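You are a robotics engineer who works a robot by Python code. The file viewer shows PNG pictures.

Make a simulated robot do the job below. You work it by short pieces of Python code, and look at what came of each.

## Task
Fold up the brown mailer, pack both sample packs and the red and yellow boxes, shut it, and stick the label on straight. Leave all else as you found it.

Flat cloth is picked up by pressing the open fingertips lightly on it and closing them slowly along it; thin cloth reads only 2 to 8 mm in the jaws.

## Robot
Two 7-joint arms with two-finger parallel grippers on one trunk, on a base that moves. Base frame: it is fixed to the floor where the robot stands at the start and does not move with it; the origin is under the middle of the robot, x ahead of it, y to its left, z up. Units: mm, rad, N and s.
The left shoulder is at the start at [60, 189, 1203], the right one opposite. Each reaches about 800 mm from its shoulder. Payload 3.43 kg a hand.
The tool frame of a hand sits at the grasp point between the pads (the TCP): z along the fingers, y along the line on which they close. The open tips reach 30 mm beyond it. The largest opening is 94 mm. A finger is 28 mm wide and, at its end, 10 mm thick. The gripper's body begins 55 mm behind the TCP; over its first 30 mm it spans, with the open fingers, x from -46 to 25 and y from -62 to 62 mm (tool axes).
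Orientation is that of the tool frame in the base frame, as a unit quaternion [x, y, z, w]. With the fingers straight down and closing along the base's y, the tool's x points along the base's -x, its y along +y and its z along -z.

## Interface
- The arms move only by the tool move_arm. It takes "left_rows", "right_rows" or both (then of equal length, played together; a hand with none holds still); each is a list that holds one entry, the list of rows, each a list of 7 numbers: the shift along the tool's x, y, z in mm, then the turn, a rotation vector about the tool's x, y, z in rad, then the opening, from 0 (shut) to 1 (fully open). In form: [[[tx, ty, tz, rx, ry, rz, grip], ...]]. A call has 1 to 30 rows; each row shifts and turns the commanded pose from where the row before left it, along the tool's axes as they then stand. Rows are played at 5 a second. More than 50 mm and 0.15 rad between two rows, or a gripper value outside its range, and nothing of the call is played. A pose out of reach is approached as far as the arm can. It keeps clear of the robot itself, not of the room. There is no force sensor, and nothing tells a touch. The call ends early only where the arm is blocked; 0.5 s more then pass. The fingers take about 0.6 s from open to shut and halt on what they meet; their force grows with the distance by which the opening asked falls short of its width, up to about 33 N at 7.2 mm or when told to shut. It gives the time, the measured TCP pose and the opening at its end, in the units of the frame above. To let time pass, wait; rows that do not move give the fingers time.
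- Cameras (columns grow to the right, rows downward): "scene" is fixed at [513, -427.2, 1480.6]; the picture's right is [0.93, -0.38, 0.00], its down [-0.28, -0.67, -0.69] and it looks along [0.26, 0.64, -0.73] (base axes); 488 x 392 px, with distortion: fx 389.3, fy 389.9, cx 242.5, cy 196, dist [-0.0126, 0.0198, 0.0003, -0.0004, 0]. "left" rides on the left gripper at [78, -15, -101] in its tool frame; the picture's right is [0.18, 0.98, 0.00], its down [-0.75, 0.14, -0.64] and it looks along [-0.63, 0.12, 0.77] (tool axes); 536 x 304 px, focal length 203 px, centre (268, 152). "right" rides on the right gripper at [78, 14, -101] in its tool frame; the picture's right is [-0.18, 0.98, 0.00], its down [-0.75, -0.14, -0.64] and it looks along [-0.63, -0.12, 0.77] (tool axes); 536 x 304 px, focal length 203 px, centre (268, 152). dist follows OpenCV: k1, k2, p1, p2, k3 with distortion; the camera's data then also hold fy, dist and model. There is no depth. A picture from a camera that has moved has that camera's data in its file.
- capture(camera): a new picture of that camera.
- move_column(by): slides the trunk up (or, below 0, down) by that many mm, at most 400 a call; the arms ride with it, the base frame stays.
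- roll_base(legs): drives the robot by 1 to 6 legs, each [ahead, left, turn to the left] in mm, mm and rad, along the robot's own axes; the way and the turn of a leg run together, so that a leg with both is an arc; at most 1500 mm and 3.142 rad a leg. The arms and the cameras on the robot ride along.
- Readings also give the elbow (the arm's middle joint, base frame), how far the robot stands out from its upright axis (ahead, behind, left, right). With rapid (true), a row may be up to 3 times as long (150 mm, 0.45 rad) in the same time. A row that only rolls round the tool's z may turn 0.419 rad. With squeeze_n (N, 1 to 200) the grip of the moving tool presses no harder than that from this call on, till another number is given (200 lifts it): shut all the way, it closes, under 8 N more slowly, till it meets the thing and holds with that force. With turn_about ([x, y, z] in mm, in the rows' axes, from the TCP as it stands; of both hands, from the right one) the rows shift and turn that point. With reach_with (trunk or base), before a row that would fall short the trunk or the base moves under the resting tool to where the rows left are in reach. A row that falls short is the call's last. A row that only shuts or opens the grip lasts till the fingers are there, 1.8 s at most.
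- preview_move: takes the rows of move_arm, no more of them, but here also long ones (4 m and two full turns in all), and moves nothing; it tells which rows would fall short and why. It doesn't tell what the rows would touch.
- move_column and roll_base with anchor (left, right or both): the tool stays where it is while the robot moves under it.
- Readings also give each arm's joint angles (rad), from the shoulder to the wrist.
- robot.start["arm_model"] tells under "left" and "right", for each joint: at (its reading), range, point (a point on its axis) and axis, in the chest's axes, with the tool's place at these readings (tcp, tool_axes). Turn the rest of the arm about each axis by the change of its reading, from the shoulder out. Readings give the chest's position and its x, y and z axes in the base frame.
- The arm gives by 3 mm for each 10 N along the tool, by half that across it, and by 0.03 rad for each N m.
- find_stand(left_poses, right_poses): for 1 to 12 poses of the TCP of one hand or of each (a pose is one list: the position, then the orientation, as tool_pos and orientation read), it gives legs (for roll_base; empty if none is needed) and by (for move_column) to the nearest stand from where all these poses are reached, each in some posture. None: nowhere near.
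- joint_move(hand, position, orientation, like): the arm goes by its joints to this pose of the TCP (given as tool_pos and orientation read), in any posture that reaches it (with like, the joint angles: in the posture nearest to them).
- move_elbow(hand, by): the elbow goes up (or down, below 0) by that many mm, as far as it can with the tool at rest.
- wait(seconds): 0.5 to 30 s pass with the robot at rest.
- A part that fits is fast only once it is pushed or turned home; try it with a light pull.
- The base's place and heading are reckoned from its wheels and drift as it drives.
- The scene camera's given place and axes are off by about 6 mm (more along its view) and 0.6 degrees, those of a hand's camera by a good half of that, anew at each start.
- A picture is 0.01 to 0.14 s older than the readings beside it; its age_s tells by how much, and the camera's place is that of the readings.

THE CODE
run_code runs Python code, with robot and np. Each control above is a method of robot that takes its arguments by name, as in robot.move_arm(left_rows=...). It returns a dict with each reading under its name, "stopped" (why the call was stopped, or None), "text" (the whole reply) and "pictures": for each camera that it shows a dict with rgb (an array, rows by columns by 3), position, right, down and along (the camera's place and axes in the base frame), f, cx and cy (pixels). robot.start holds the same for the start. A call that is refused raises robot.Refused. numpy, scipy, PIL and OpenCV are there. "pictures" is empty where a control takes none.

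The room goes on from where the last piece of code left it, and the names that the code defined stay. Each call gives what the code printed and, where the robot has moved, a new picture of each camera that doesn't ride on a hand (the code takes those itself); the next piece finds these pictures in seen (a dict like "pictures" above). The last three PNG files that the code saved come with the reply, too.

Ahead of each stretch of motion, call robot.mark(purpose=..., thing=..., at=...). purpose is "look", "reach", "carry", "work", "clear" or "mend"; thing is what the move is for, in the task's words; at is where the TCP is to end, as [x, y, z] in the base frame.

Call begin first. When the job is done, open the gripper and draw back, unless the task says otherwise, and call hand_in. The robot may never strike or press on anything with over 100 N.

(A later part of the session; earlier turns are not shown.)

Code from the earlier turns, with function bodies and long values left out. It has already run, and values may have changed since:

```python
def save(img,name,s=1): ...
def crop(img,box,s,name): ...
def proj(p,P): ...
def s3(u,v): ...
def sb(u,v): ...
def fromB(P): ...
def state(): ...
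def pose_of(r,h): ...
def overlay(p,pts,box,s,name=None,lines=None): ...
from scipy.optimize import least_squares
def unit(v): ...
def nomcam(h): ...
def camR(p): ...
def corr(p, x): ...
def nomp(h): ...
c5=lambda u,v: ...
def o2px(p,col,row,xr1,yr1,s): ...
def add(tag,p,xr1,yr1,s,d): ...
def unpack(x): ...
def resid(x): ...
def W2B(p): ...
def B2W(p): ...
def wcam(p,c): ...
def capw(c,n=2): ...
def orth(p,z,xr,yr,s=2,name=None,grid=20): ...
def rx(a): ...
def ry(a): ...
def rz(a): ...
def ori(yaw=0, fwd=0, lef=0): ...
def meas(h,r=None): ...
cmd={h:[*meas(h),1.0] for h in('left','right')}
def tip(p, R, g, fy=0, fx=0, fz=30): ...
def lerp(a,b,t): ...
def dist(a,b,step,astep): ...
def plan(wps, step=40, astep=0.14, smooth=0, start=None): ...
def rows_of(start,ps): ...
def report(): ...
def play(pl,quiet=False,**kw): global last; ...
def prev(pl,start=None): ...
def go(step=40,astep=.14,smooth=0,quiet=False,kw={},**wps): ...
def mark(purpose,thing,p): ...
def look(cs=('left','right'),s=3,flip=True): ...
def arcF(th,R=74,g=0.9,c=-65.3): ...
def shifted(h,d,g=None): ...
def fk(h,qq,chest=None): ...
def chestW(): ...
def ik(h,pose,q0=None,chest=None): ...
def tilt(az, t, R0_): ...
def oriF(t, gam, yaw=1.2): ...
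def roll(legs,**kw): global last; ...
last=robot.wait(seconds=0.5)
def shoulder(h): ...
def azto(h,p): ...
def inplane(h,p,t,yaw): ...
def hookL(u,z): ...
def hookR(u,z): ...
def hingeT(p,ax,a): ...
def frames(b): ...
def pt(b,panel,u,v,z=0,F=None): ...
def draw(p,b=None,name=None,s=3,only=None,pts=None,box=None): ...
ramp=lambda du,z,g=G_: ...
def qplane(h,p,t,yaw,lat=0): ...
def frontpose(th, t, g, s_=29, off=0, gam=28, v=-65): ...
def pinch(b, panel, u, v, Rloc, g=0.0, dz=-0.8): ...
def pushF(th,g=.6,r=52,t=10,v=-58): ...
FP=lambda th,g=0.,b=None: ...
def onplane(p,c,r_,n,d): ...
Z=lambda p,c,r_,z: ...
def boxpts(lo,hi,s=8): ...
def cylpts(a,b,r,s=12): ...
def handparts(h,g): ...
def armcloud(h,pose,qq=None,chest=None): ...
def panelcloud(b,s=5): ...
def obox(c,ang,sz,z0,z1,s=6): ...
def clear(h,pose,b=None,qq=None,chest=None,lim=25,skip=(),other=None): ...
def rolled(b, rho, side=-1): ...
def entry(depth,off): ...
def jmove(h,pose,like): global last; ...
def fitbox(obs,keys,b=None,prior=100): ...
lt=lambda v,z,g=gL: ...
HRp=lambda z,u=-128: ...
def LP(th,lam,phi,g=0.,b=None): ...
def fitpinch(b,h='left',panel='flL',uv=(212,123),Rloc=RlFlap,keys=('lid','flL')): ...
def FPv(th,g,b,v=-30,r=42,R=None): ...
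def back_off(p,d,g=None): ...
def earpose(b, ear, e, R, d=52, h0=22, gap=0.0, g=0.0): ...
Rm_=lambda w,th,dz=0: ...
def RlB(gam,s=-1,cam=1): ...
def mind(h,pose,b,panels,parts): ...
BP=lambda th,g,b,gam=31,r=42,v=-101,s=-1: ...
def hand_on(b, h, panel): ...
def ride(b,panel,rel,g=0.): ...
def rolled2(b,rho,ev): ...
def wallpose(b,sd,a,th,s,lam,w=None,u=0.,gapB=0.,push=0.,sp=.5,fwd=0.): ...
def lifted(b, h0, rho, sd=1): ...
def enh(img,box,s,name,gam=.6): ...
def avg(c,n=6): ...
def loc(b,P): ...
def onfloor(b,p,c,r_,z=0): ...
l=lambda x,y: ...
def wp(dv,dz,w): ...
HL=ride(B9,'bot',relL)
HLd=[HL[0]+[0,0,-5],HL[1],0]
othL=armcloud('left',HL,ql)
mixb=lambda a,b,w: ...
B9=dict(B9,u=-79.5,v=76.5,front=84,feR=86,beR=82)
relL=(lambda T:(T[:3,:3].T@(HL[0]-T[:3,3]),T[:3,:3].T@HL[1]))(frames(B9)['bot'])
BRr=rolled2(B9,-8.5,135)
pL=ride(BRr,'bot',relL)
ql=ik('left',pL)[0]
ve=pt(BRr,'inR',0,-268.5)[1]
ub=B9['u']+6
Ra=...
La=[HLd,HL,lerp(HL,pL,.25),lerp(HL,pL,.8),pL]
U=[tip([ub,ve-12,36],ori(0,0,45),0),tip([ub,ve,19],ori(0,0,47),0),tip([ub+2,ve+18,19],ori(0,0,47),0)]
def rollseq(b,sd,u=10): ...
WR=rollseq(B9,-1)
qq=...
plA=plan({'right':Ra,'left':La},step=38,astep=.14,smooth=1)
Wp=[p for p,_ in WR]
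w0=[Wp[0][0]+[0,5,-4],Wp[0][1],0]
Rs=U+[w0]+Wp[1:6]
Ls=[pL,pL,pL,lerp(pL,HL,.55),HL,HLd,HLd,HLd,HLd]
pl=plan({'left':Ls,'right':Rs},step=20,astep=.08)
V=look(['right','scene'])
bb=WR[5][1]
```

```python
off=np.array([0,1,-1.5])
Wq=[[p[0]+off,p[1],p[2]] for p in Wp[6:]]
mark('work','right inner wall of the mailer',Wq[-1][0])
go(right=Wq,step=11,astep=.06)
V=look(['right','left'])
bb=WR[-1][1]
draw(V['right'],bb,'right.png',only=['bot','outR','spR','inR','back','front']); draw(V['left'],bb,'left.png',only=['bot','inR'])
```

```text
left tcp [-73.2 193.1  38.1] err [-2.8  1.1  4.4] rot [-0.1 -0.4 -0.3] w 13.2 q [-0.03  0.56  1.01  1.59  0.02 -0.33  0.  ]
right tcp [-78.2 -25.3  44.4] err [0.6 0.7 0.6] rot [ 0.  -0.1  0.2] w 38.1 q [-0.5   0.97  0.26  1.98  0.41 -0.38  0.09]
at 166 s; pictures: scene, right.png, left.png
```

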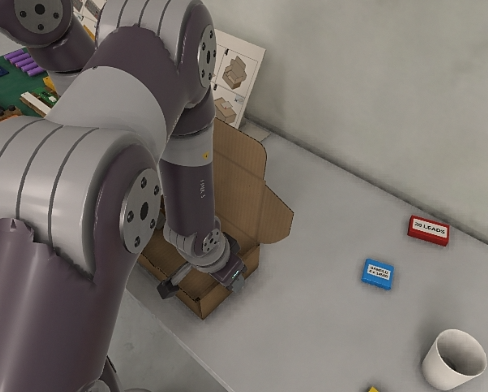

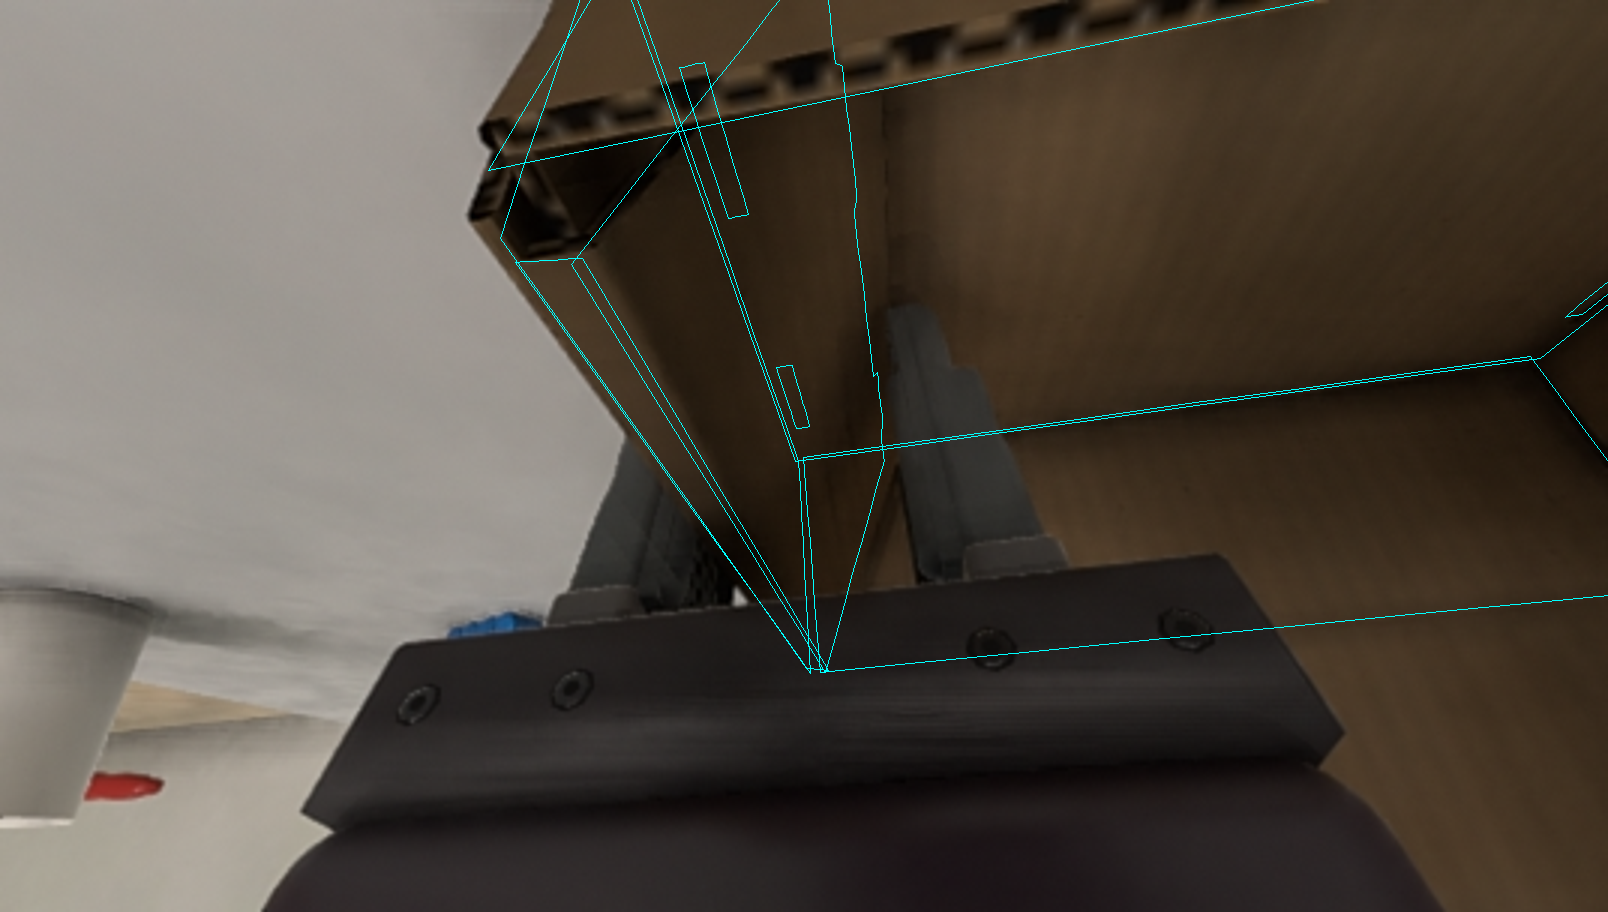

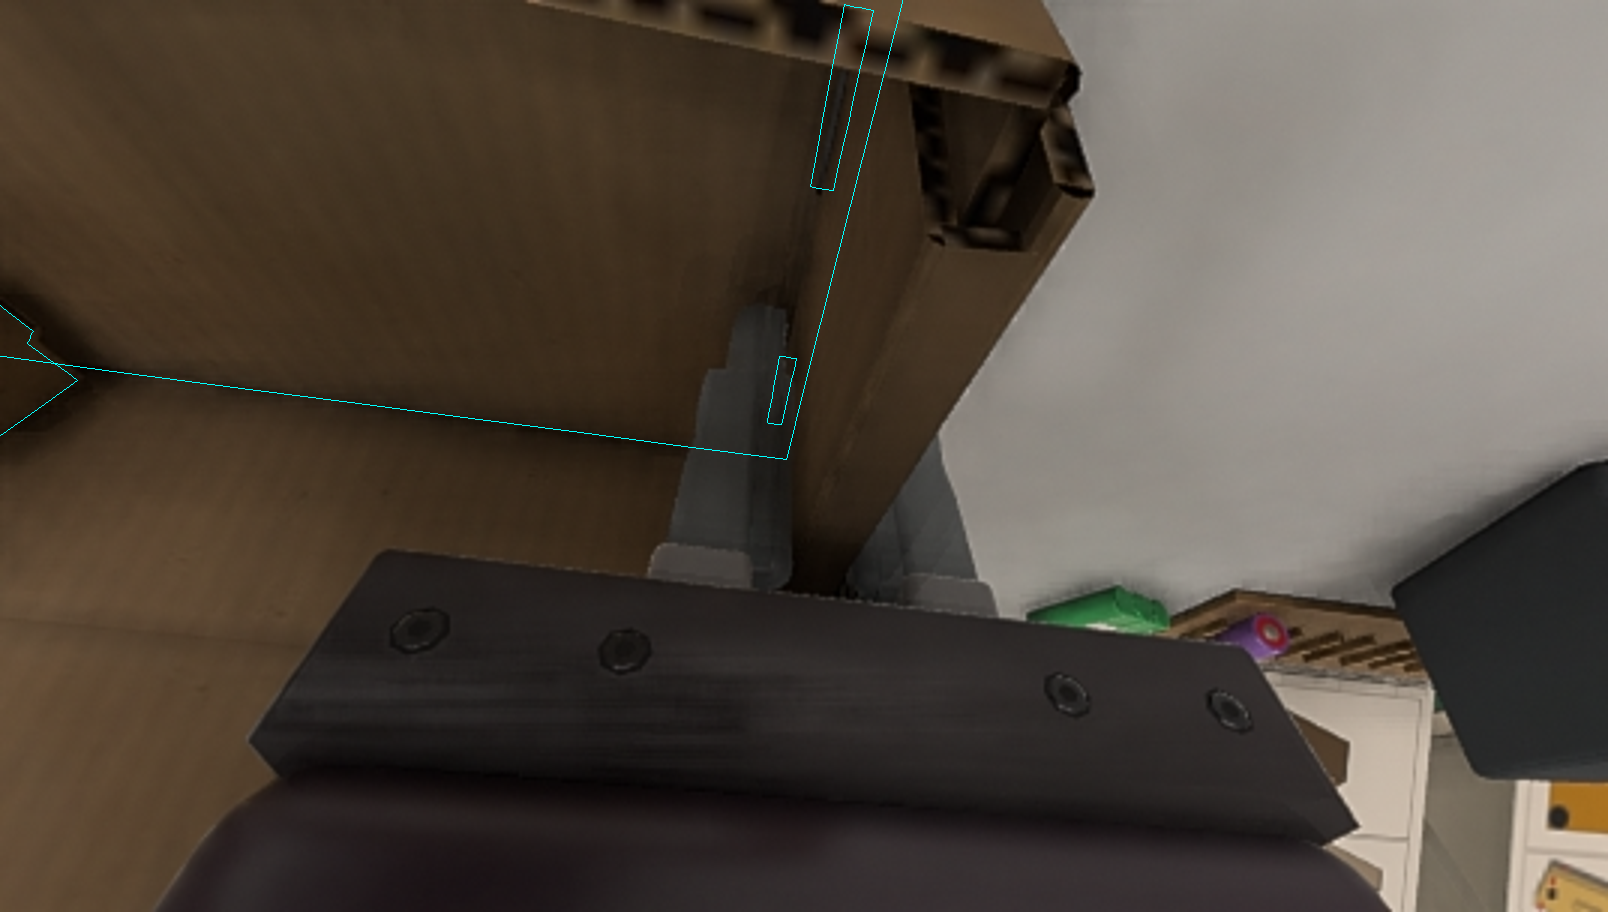

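```python
c=cmd['right']
rows=[[c[0]+[0,dv,dz],c[1],w/94] for dv,dz,w in((-3,.3,32),(-6,1,26),(-8.5,2.2,21),(-10.8,3.6,16.5),(-12.3,4.8,12),(-12.8,5.5,0),(-12.8,5.5,0))]
play({'right':rows}); print(last['text'][:160]); print([k for k in last if k not in('pictures','text')][-4:])
R_=avg('right',3); enh(R_['rgb'],(136,0,336,150),7,'a.png')
```

```text
left tcp [-73.  192.8  38. ] err [-2.6  0.8  4.3] rot [-0.4 -0.3 -0.4] w 13.2 q [-0.03  0.56  1.01  1.59  0.01 -0.33  0.01]
right tcp [-77.4 -38.2  49.8] err [1.4 0.6 0.5] rot [-0.5  0.4 -0.2] w 12.7 q [-0.48  0.96  0.26  2.    0.42 -0.38  0.06]
time: 168.0
left_tool_pos: [545.9, 138.9, 841.0]
left_orientation: [-0.218, 0.963, 0.032, 0.156]
left_width: 13.2
left_joint angles: [-0.031, 0.555, 1.007, 1.59
['robot x, y, heading', 'stands out', 'chest position', 'chest axes']
at 168 s; pictures: scene, a.png
```

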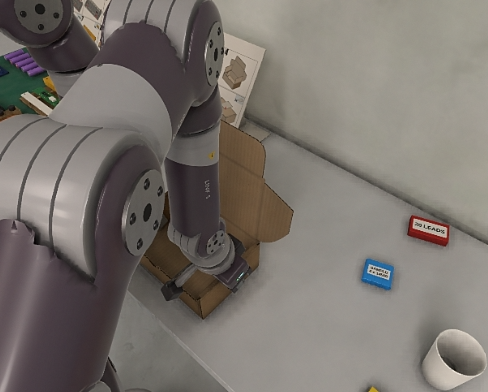

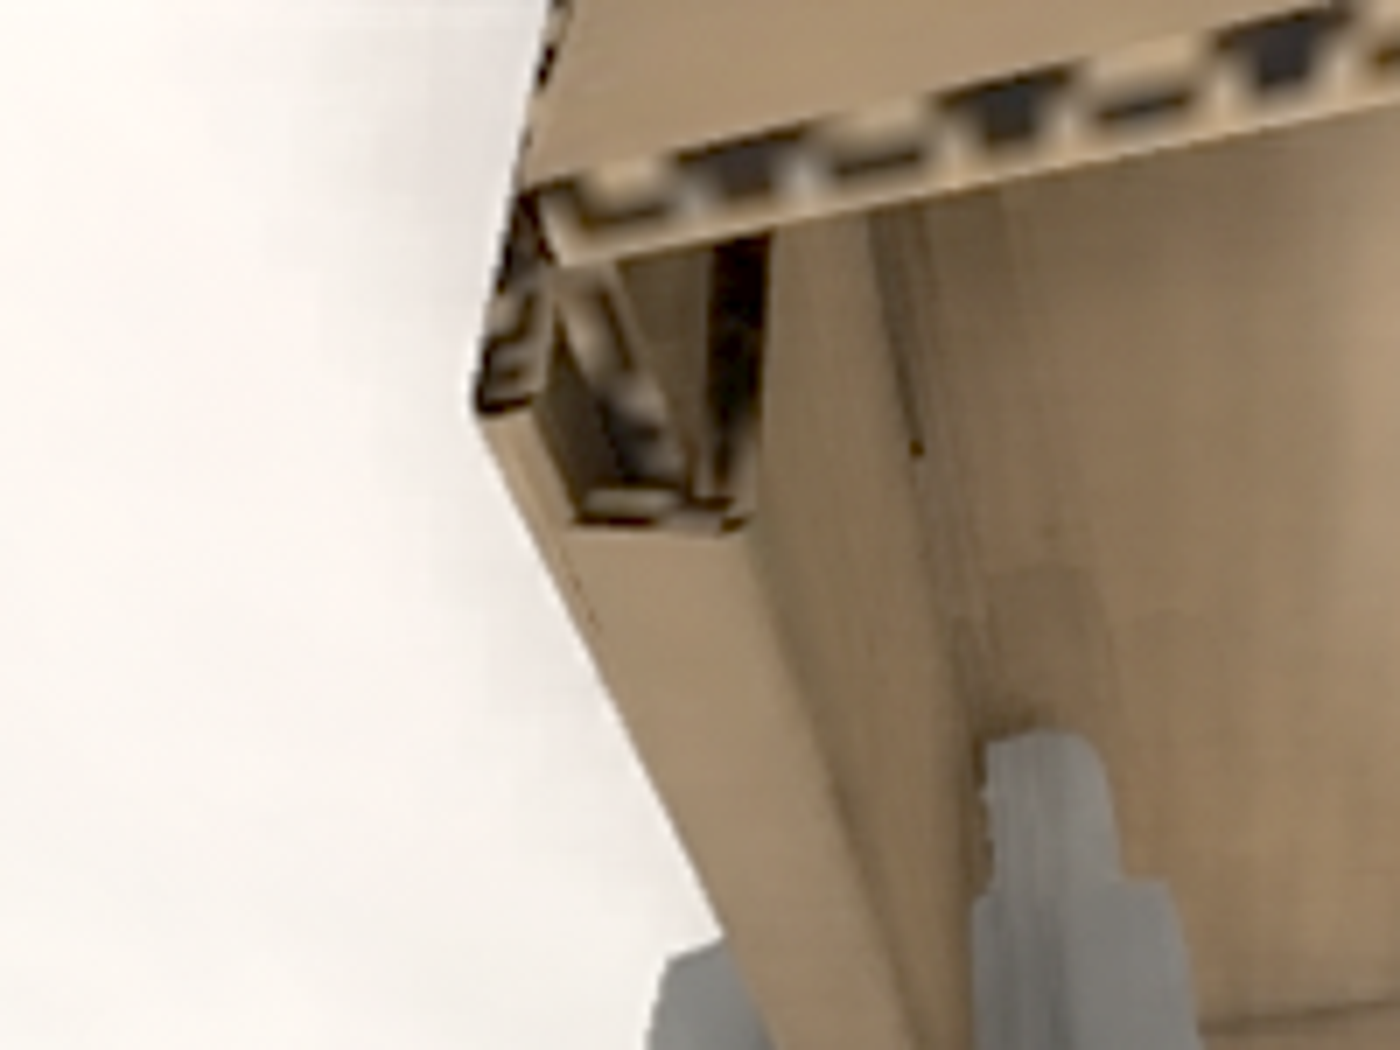

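```python
c=cmd['right']
rows=[[c[0]+[0,0,dz],c[1],0.] for dz in(-1,-4,-7,-10,-13,-16)]
play({'right':rows},squeeze_n=14); print(last['text'])
R_=avg('right',3); enh(R_['rgb'],(136,0,336,150),7,'a.png'); L_=avg('left',3); enh(L_['rgb'],(200,0,400,150),7,'b.png')
```

```text
left tcp [-72.7 191.4  37.6] err [-2.3 -0.6  3.9] rot [-0.1 -0.3 -0.3] w 13.2 q [-0.04  0.56  1.    1.59  0.02 -0.33  0.  ]
right tcp [-77.3 -39.3  38.2] err [ 1.5 -0.5  4.9] rot [-0.1 -0.2 -0.1] w 13.6 q [-0.47  0.98  0.28  1.97  0.36 -0.4   0.11]
time: 169.8
left_tool_pos: [546.8, 137.8, 840.6]
left_orientation: [-0.218, 0.963, 0.034, 0.155]
left_width: 13.2
left_joint angles: [-0.035, 0.559, 1.004, 1.587, 0.024, -0.326, 0.003]
left_elbow: [458.4, 95.8, 1305.7]
right_tool_pos: [644.2, -71.4, 841.2]
right_orientation: [-0.222, 0.962, 0.035, 0.154]
right_width: 13.6
right_joint angles: [-0.466, 0.984, 0.276, 1.972, 0.365, -0.398, 0.106]
right_elbow: [577.8, -108.0, 1310.1]
right joints allow a turn about the tool's z of: [2.967, -3.142]
trunk travel left (down, up): [-775.0, 215.0]
robot x, y, heading: [264.9, -194.8, 0.452]
stands out: [425.0, 245.0, 257.0, 277.0]
chest position: [265.9, -195.8, 1205.2]
chest axes: [[0.8998, 0.4363, -0.0001], [-0.4363, 0.8998, -0.0001], [0.0001, 0.0001, 1.0]]
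at 170 s; pictures: scene, a.png, b.png
```

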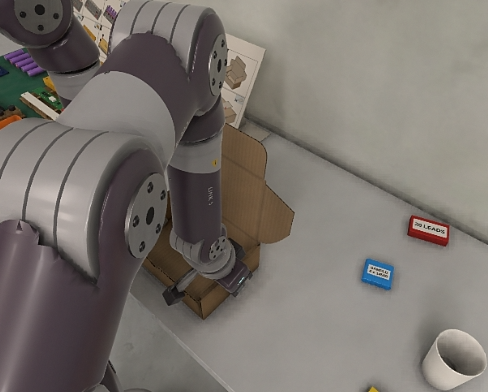

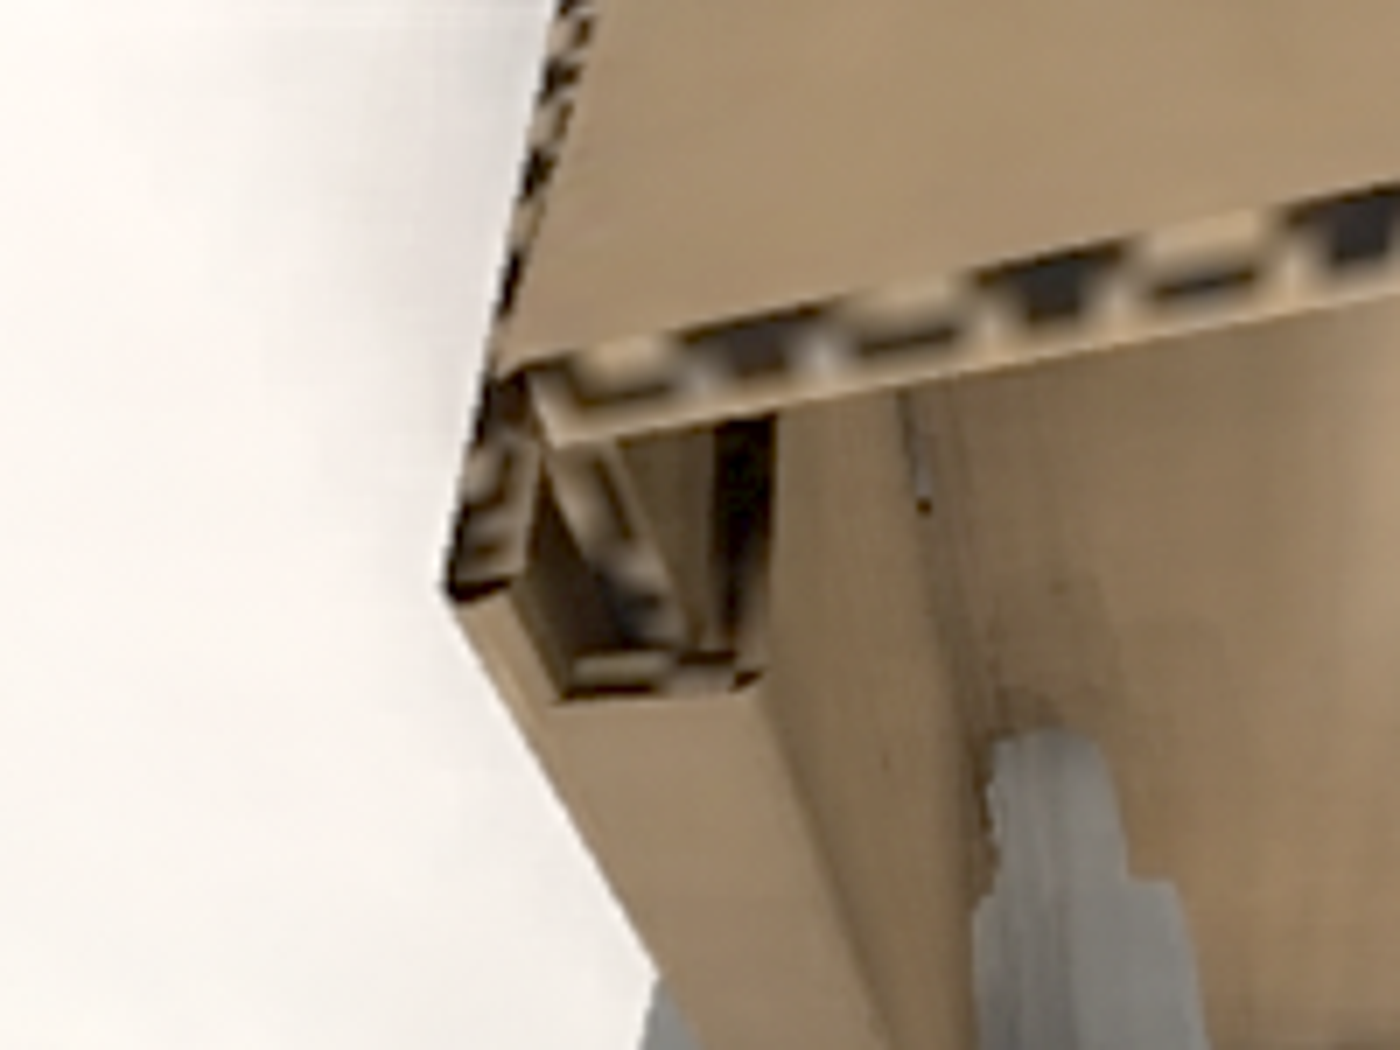

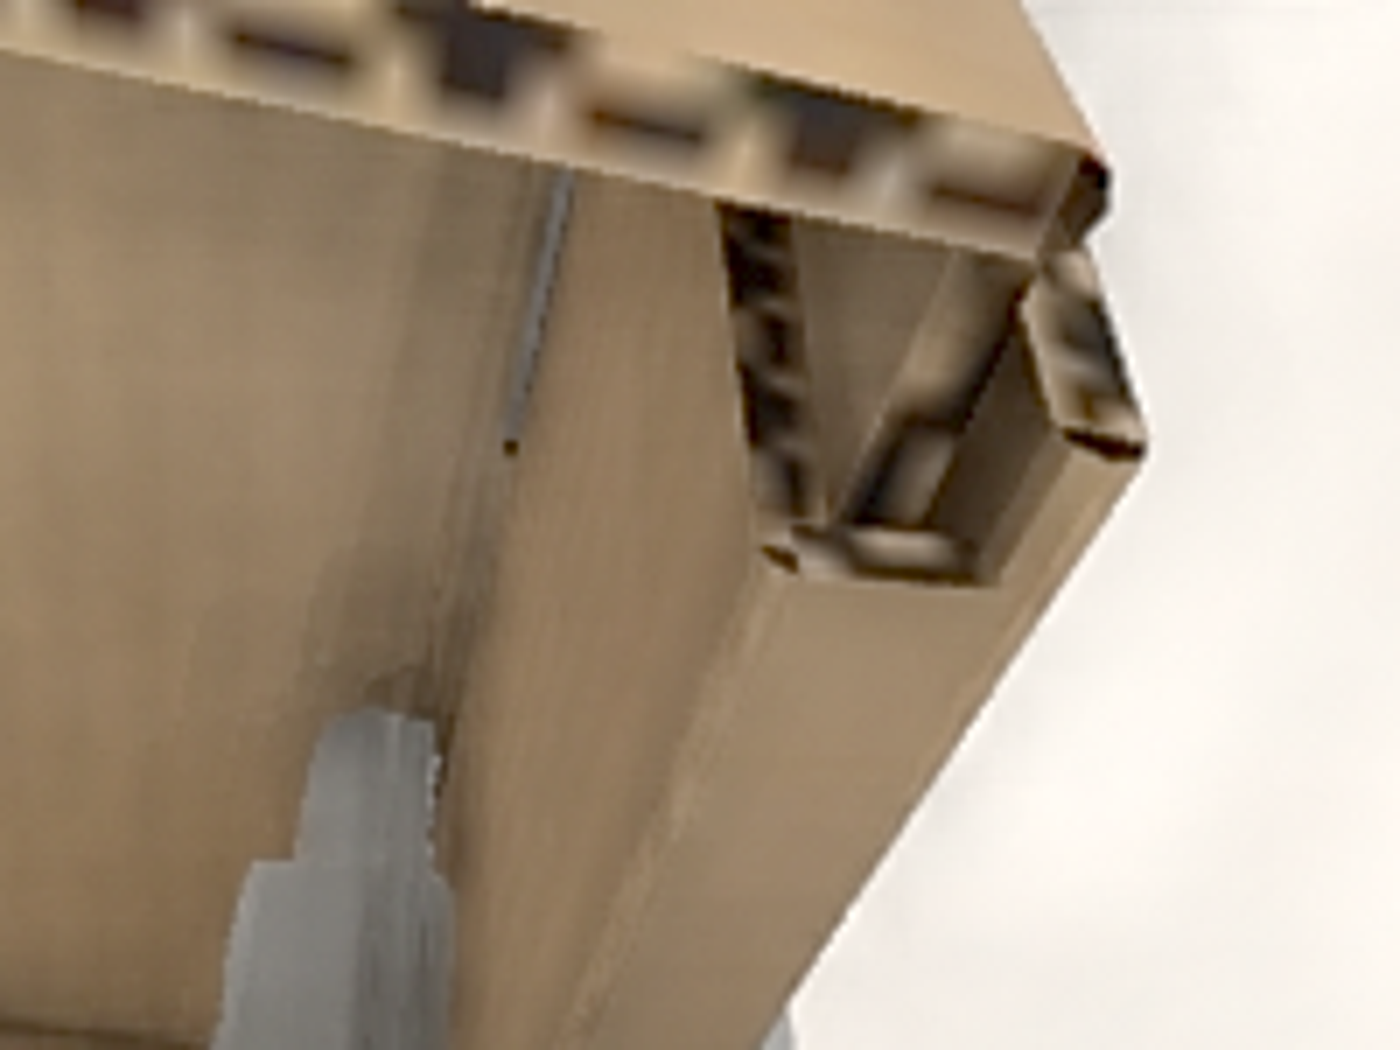

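```python
cl,cr=cmd['left'],cmd['right']
zt=lambda c,z,dv,g,du=0:[np.array([c[0][0]+du,c[0][1]+dv,z-c[1][2,2]*30]),c[1],g]
mark('work','tops of both side walls, pressed home',zt(cr,74,2,0)[0])
play({'left':[[cl[0]+[0,0,2],cl[1],.22],[cl[0]+[0,0,5],cl[1],.3]],'right':[[cr[0]+[0,0,2],cr[1],.22],[cr[0]+[0,0,5],cr[1],.3]]},True,squeeze_n=200)
go(left=[zt(cl,92,0,.3,-8)],right=[zt(cr,92,0,.3,-4)],step=30)
L_=avg('left',3); R_=avg('right',3); save(L_['rgb'],'left.png',3); save(R_['rgb'],'right.png',3)
```

```text
left tcp [-81.6 192.9 121.1] err [-3.3  0.9  0.6] rot [-0.2 -0.3  0. ] w 28.2 q [-0.03  0.23  0.96  1.82  0.04 -0.19 -0.01]
right tcp [-83.2 -41.7 120.9] err [-0.5 -2.9  0.4] rot [ 0.1 -0.2  0. ] w 28.7 q [-0.47  0.72  0.2   2.18  0.51 -0.28 -0.05]
at 172 s; pictures: scene, left.png, right.png
```

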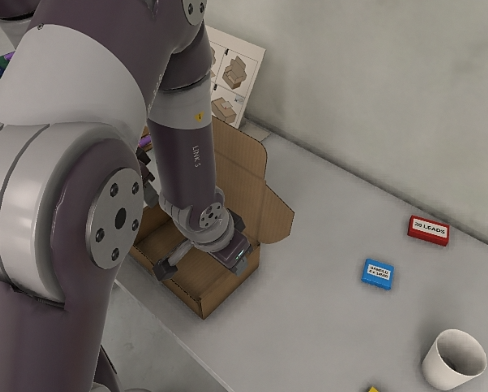

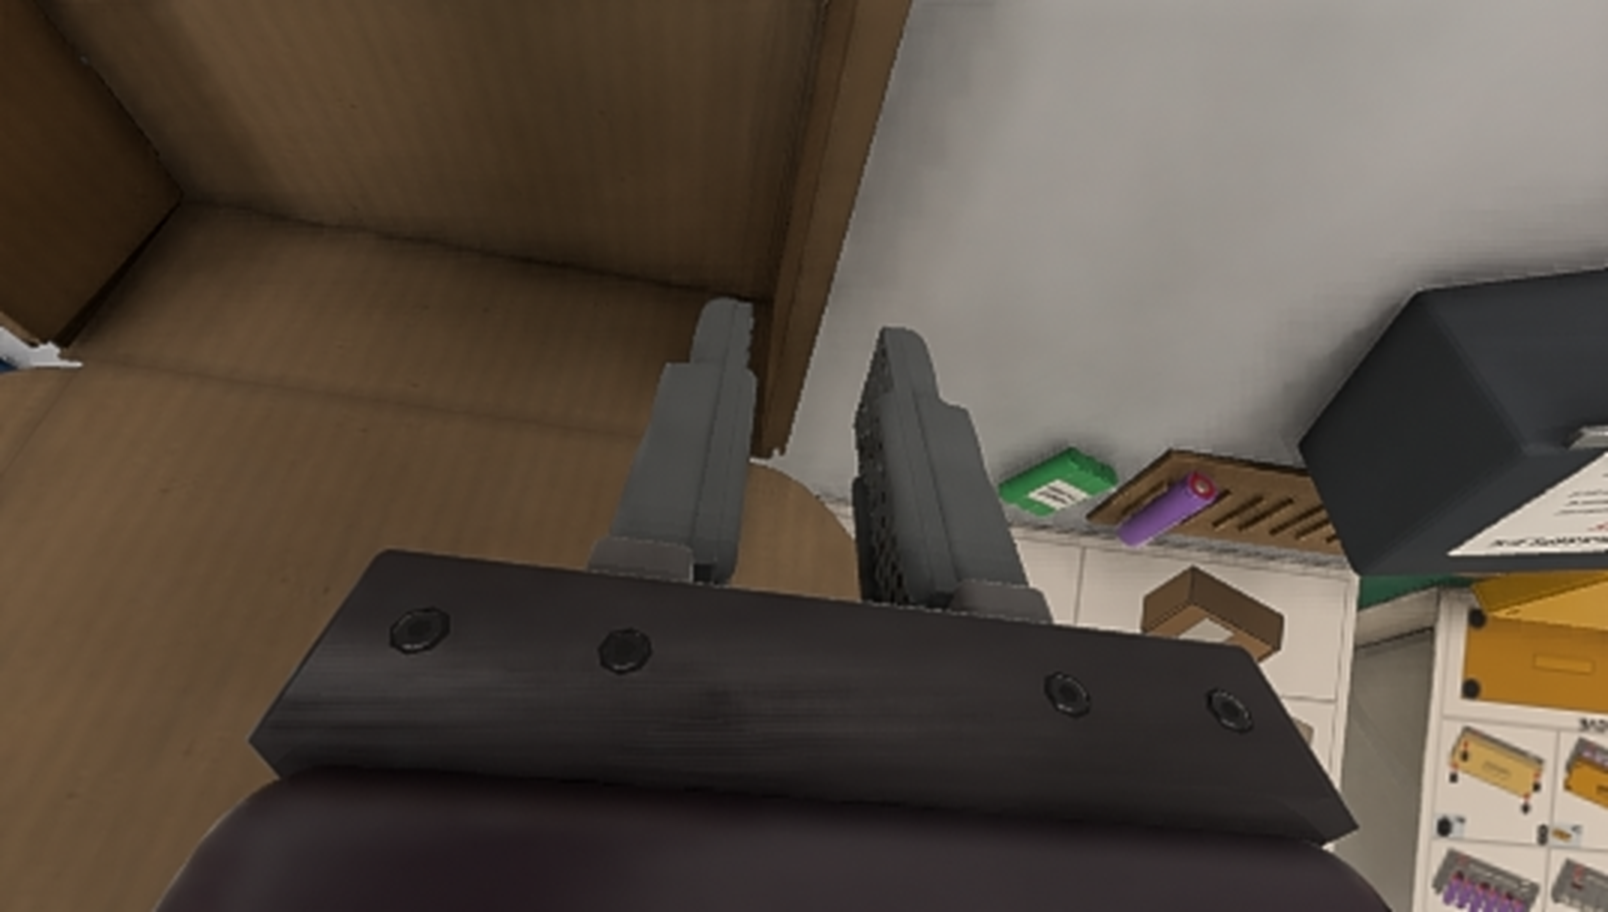

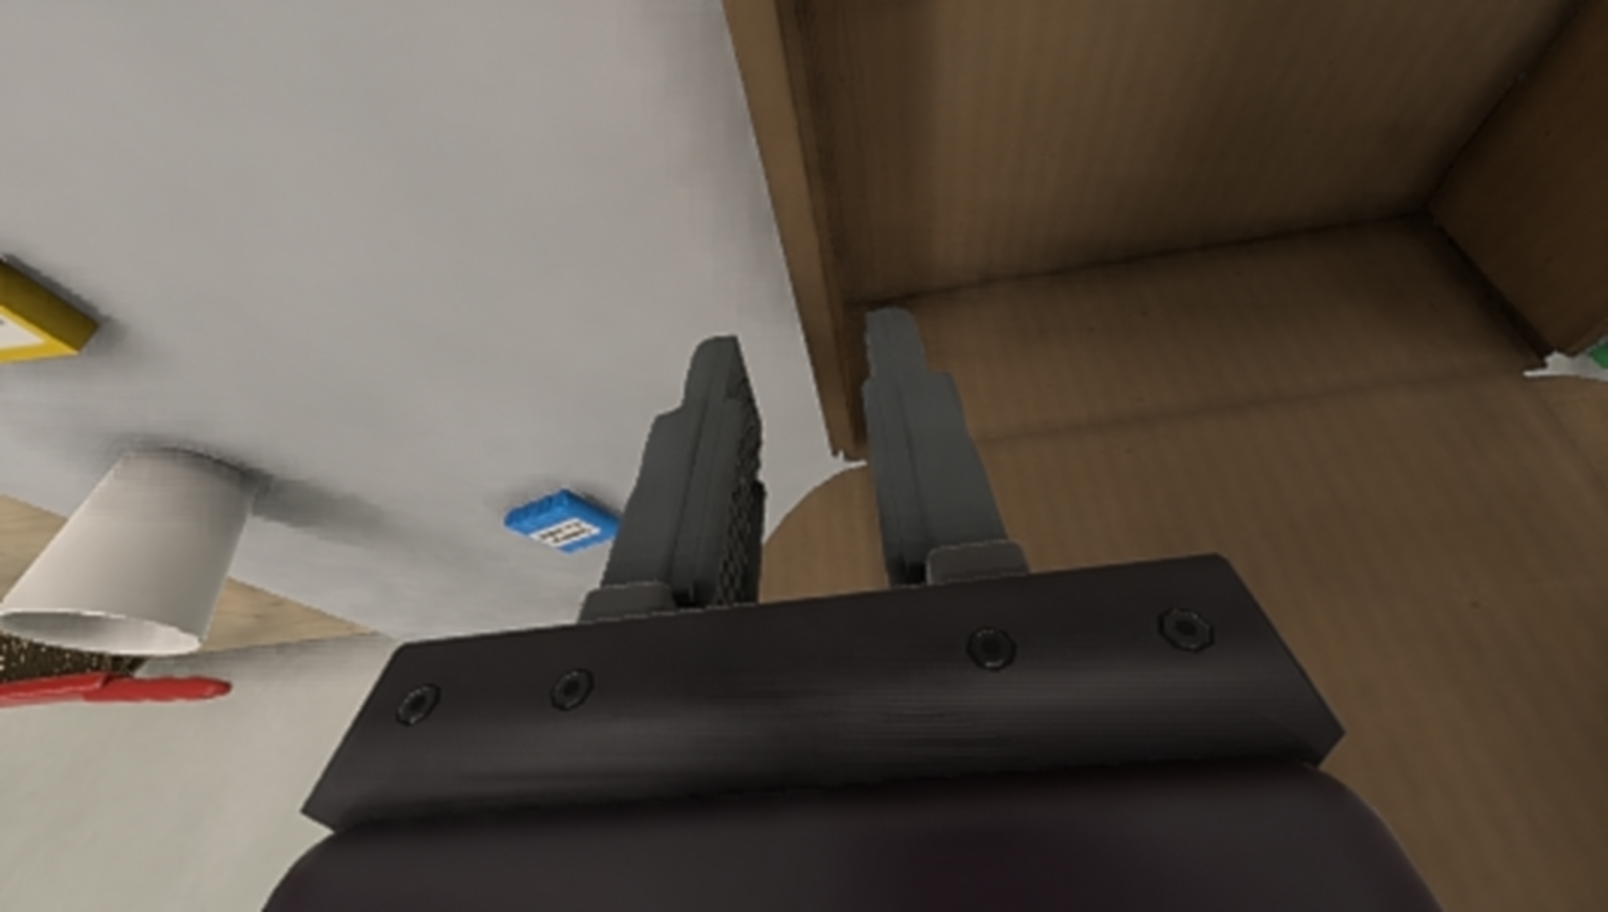

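```python
cl,cr=cmd['left'],cmd['right']
play({'left':[zt(cl,92,-1,.1),zt(cl,90,-2.5,0),zt(cl,84,-2.5,0),zt(cl,78,-2.5,0),zt(cl,73.5,-2.5,0)],'right':[zt(cr,92,1.5,.1),zt(cr,90,3,0),zt(cr,84,3,0),zt(cr,78,3,0),zt(cr,73.5,3,0)]})
L2_=avg('left',3); R2_=avg('right',3); enh(L2_['rgb'],(0,0,330,170),5,'left.png',.8); enh(R2_['rgb'],(206,0,536,170),5,'right.png',.8)
```

```text
left tcp [-81.5 190.  106.3] err [-3.2  0.6  4.3] rot [-0.2 -0.4 -0.1] w 0.0 q [-0.04  0.29  0.98  1.78  0.05 -0.22 -0.  ]
right tcp [-82.2 -38.4 106.9] err [ 0.6 -2.6  4.9] rot [-0.1 -0.2 -0.1] w 0.3 q [-0.48  0.77  0.23  2.13  0.48 -0.31 -0.01]
at 174 s; pictures: scene, left.png, right.png
```

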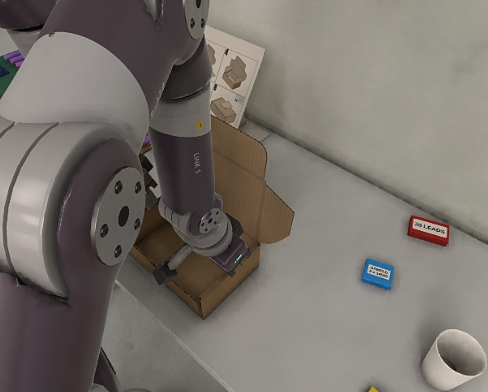

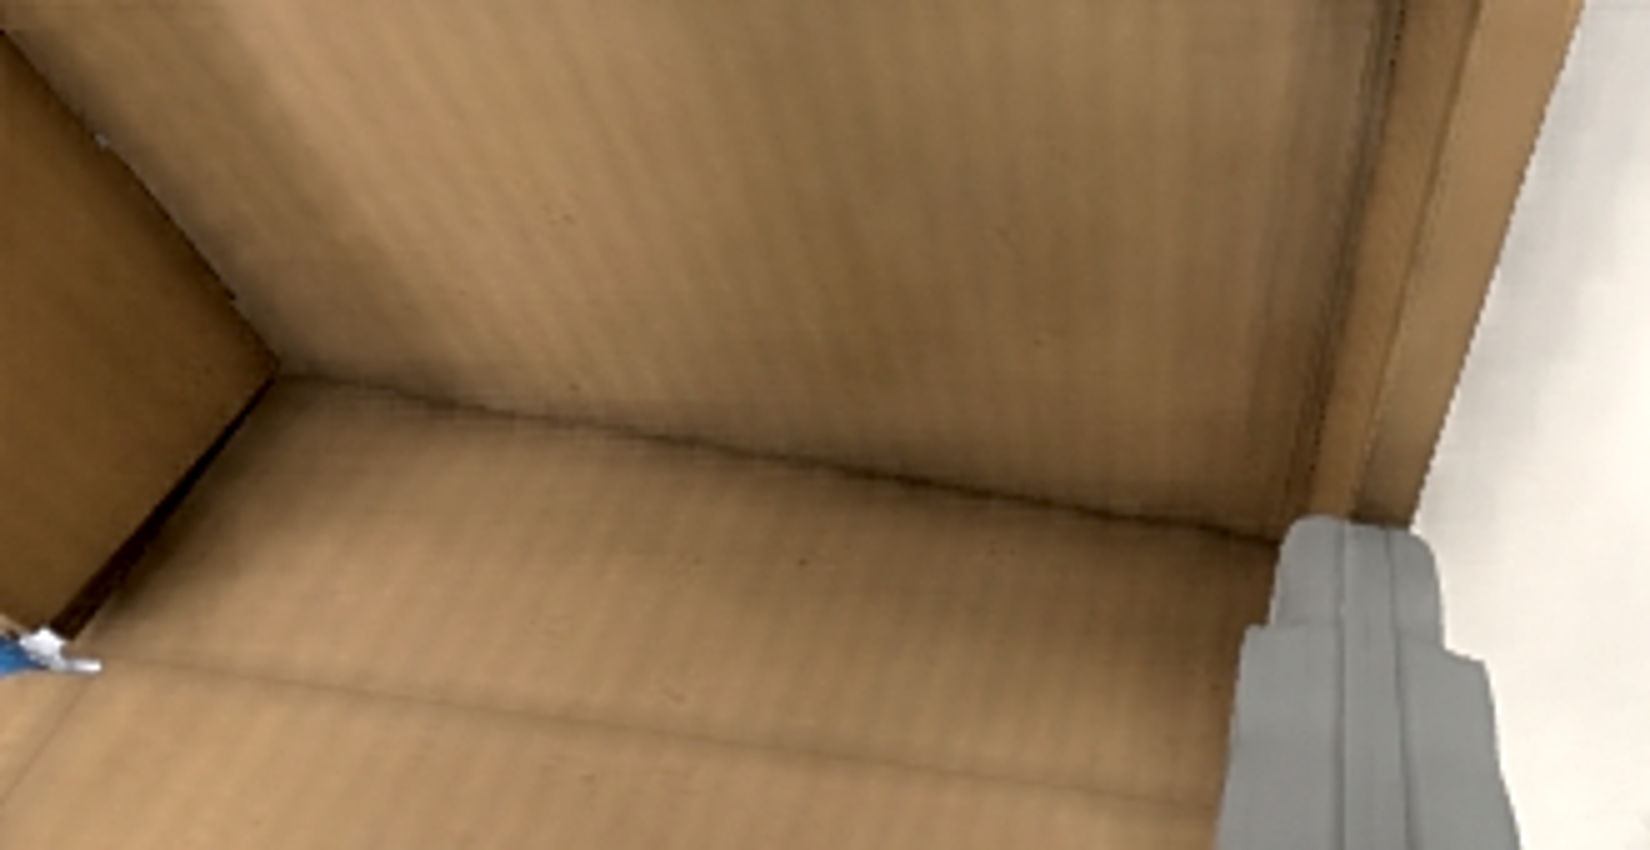

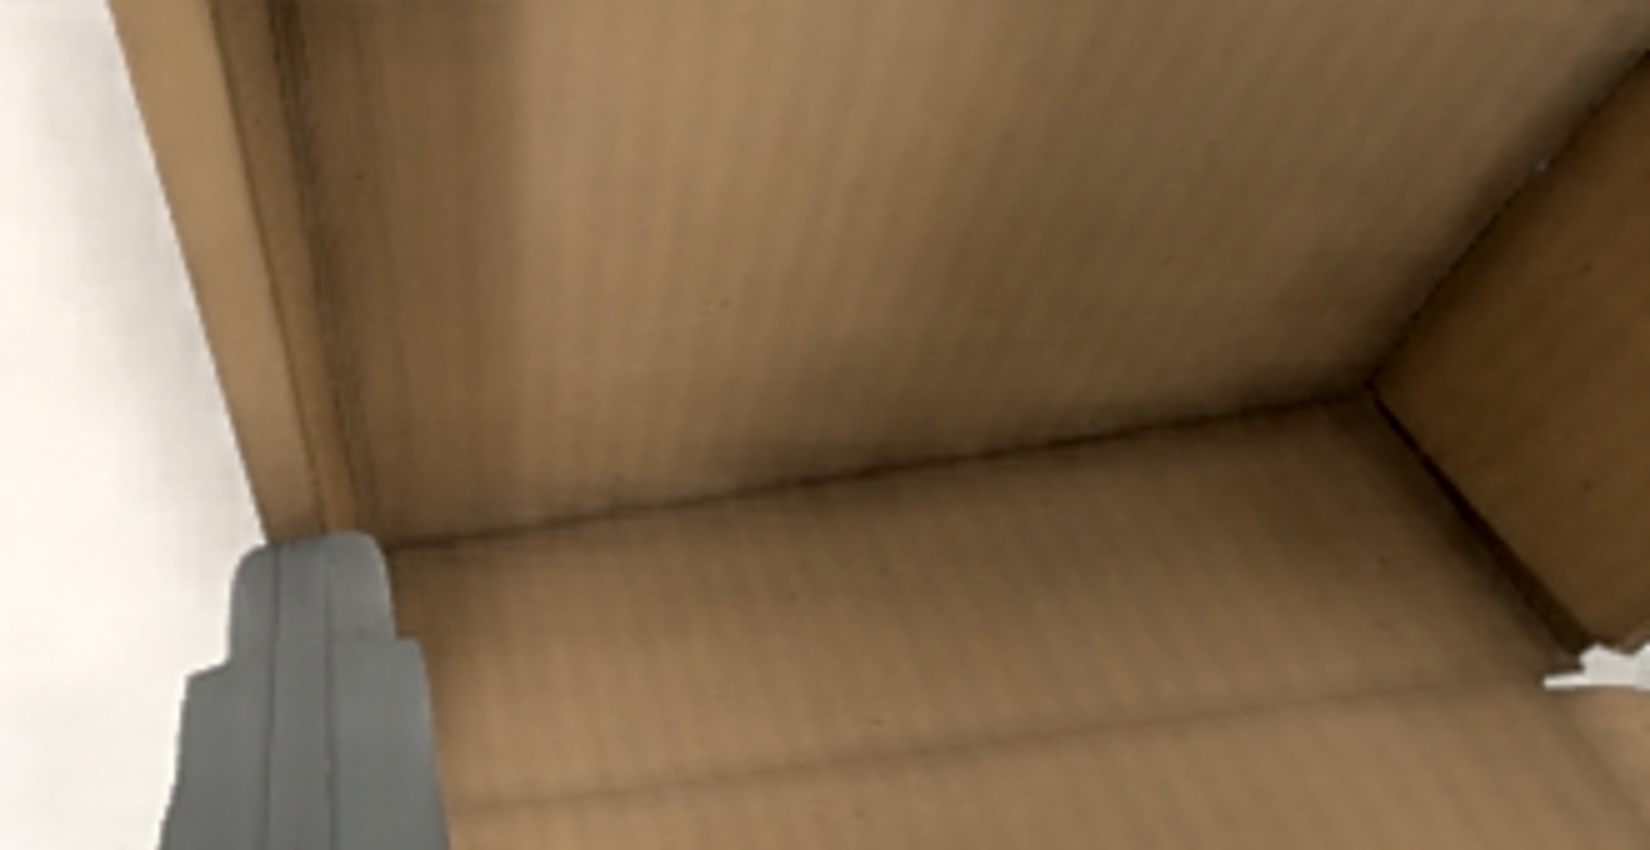

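```python
S_=avg('scene',3); crop(S_['rgb'],(345,200,465,305),12,'a.png')
C,A=chestW(); print(C)
J=fk('right',last['right_joint angles'])[2]; print(J.round(), np.linalg.norm(J[3]-J[1]),np.linalg.norm(J[5]-J[3]))
for lean in(20,25,30,35,40,45):
    out=[]
    for du,dz in((0,0),(0,-100),(0,-180),(50,0),(50,-100),(100,0),(100,-100)):
        p=tip([305,-262,10],rz(20)@ori(0,lean),.95)
        qq,er=ik('right',p,[0.1,1.2,0.3,.5,0,-.3,0],(C+[du,0,dz],A)); out.append('%3.0f/%.2f'%(er,qq[3]))
    print(lean,out)
```

```text
[-473.394   15.762  400.4  ]
[[-416. -173.  301.]
 [-416. -173.  401.]
 [-318. -123.  515.]
 [-182.  -54.  572.]
 [-150.  -38.  486.]
 [-149.  -37.  302.]
 [-127.  -37.  235.]] 313.4291424655877 272.6732726634995
20 [' 65/0.34', ' 49/0.34', ' 45/0.41', ' 28/0.34', ' 13/0.42', '  0/0.46', '  0/0.66']
25 [' 56/0.34', ' 38/0.34', ' 33/0.36', ' 18/0.34', '  1/0.36', '  0/0.77', '  0/0.67']
30 [' 47/0.34', ' 28/0.34', ' 22/0.34', '  9/0.34', '  0/0.63', '  0/0.92', '  0/1.10']
35 [' 39/0.34', ' 18/0.34', ' 12/0.34', '  1/0.35', '  0/0.80', '  0/1.01', '  0/1.21']
40 [' 32/0.34', ' 10/0.34', '  2/0.34', '  0/0.60', '  0/0.92', '  0/1.03', '  0/1.25']
45 [' 27/0.34', '  2/0.34', '  0/0.61', '  0/0.69', '  0/1.00', '  0/1.01', '  0/1.25']
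at 174 s; pictures: a.png
```

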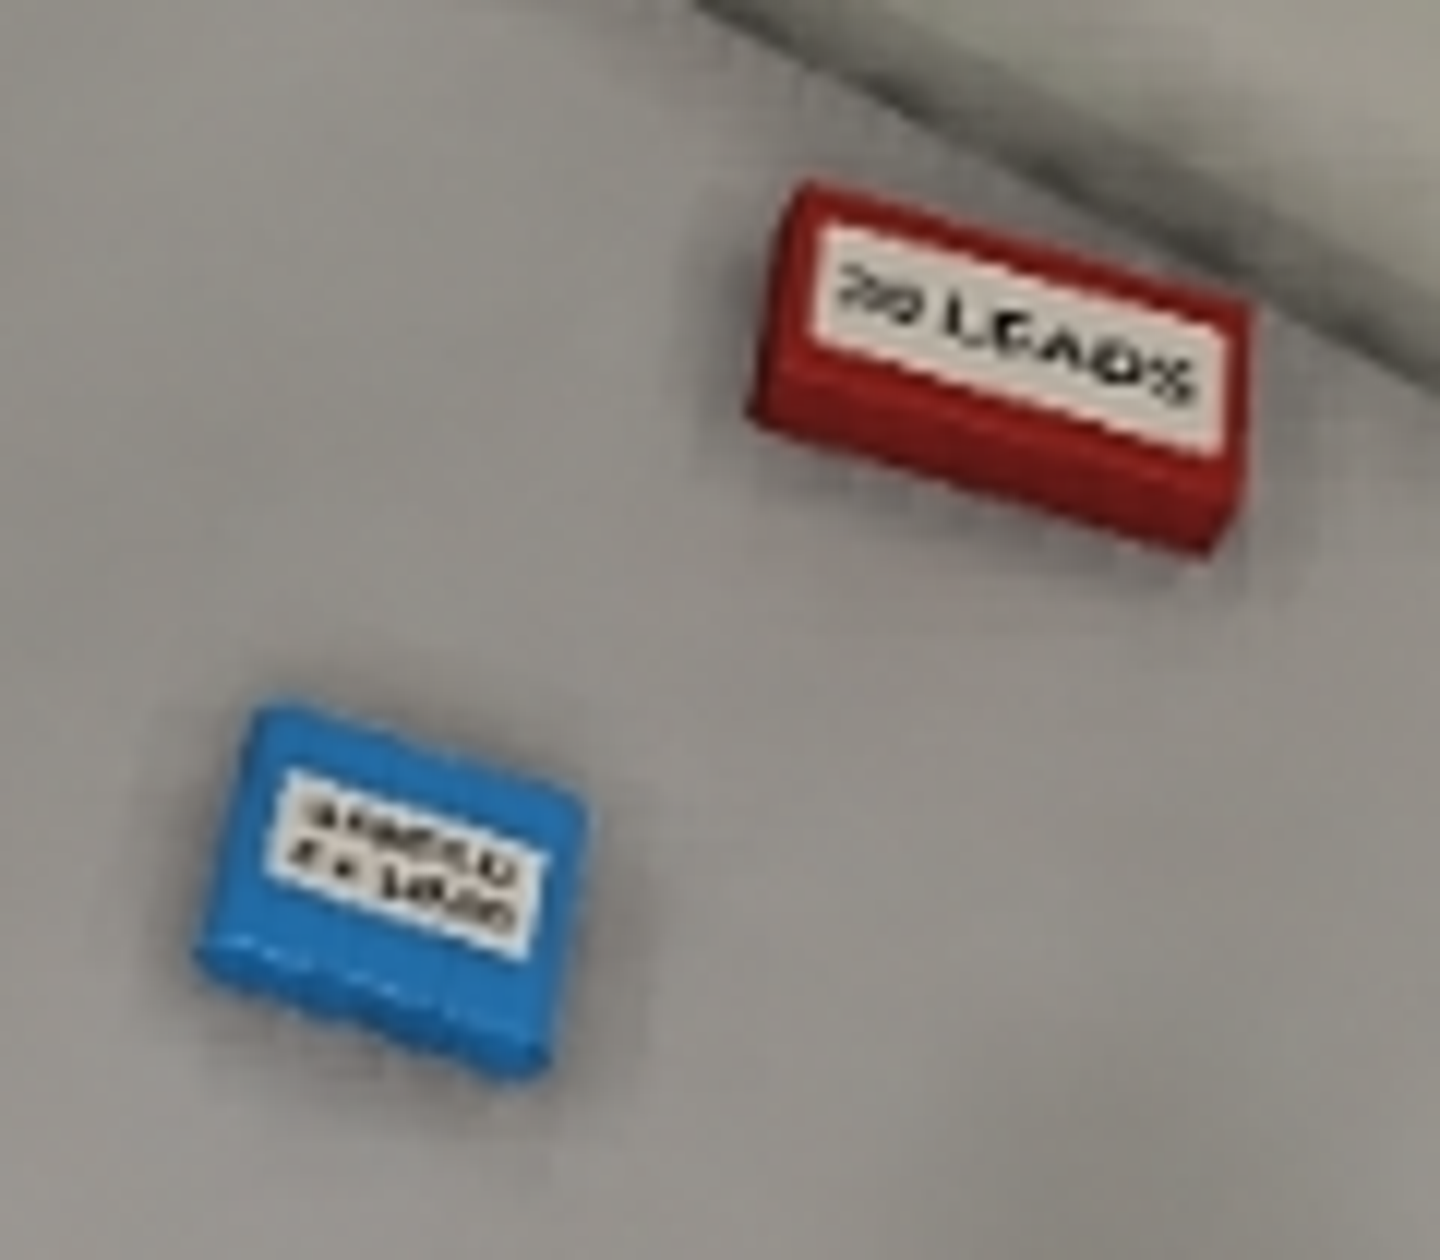

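```python
def cub(x):
    u,v,yaw,a,b_,h=x; R=rz(yaw)
    return {(i,j,k):np.array([u,v,-1.6])+R@[i*a/2,j*b_/2,k*h] for i in(-1,1) for j in(-1,1) for k in(0,1)}
def fitcub(obs,x0,prior=(50,50,30,6,6,4)):
    x0=np.array(x0,float)
    f=lambda x:np.concatenate([proj(p,cub(x)[k])[0]-np.array(px) for p,k,px in obs]+[(x-x0)/np.array(prior)])
    s=least_squares(f,x0); print(s.x.round(1),'res',s.fun[:-6].round(1)); return s.x
def drawcub(p,xs,name,s=3,box=None):
    lines=[]
    for x in xs:
        c=cub(x)
        for a in c:
            for b_ in c:
                if a<b_ and sum(i!=j for i,j in zip(a,b_))==1: lines.append(np.array([c[a],c[b_]]))
    H_,W_=p['rgb'].shape[:2]; return overlay(p,None,box or (0,0,W_,H_),s,name,lines)
q12=lambda x,y:(345+x/12-.5,200+y/12-.5)
RED=fitcub([(S_,(1,1,1),q12(800,182)),(S_,(1,-1,1),q12(1253,298)),(S_,(-1,-1,1),q12(1245,497)),(S_,(-1,1,1),q12(780,372)),(S_,(-1,1,0),q12(748,418)),(S_,(-1,-1,0),q12(1212,560))],[305,-262,20,40,80,28])
drawcub(S_,[RED,[138,-232,20,53,58,14]],'a.png',12,(345,200,465,305))
drawcub(R2_,[[138,-232,20,53,58,14],[-82,-365,-3,40,72,22]],'b.png'); drawcub(L2_,[[103,365,-25,53,44,14]],'c.png')
```

```text
[ 306.4 -265.4   20.5   44.7   79.3   20.7] res [ 0.1  0.   0.2  0.4  0.5 -0.6  0.1 -0.9 -0.3  1.1 -0.6 -0. ]
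at 174 s; pictures: a.png, b.png, c.png
```

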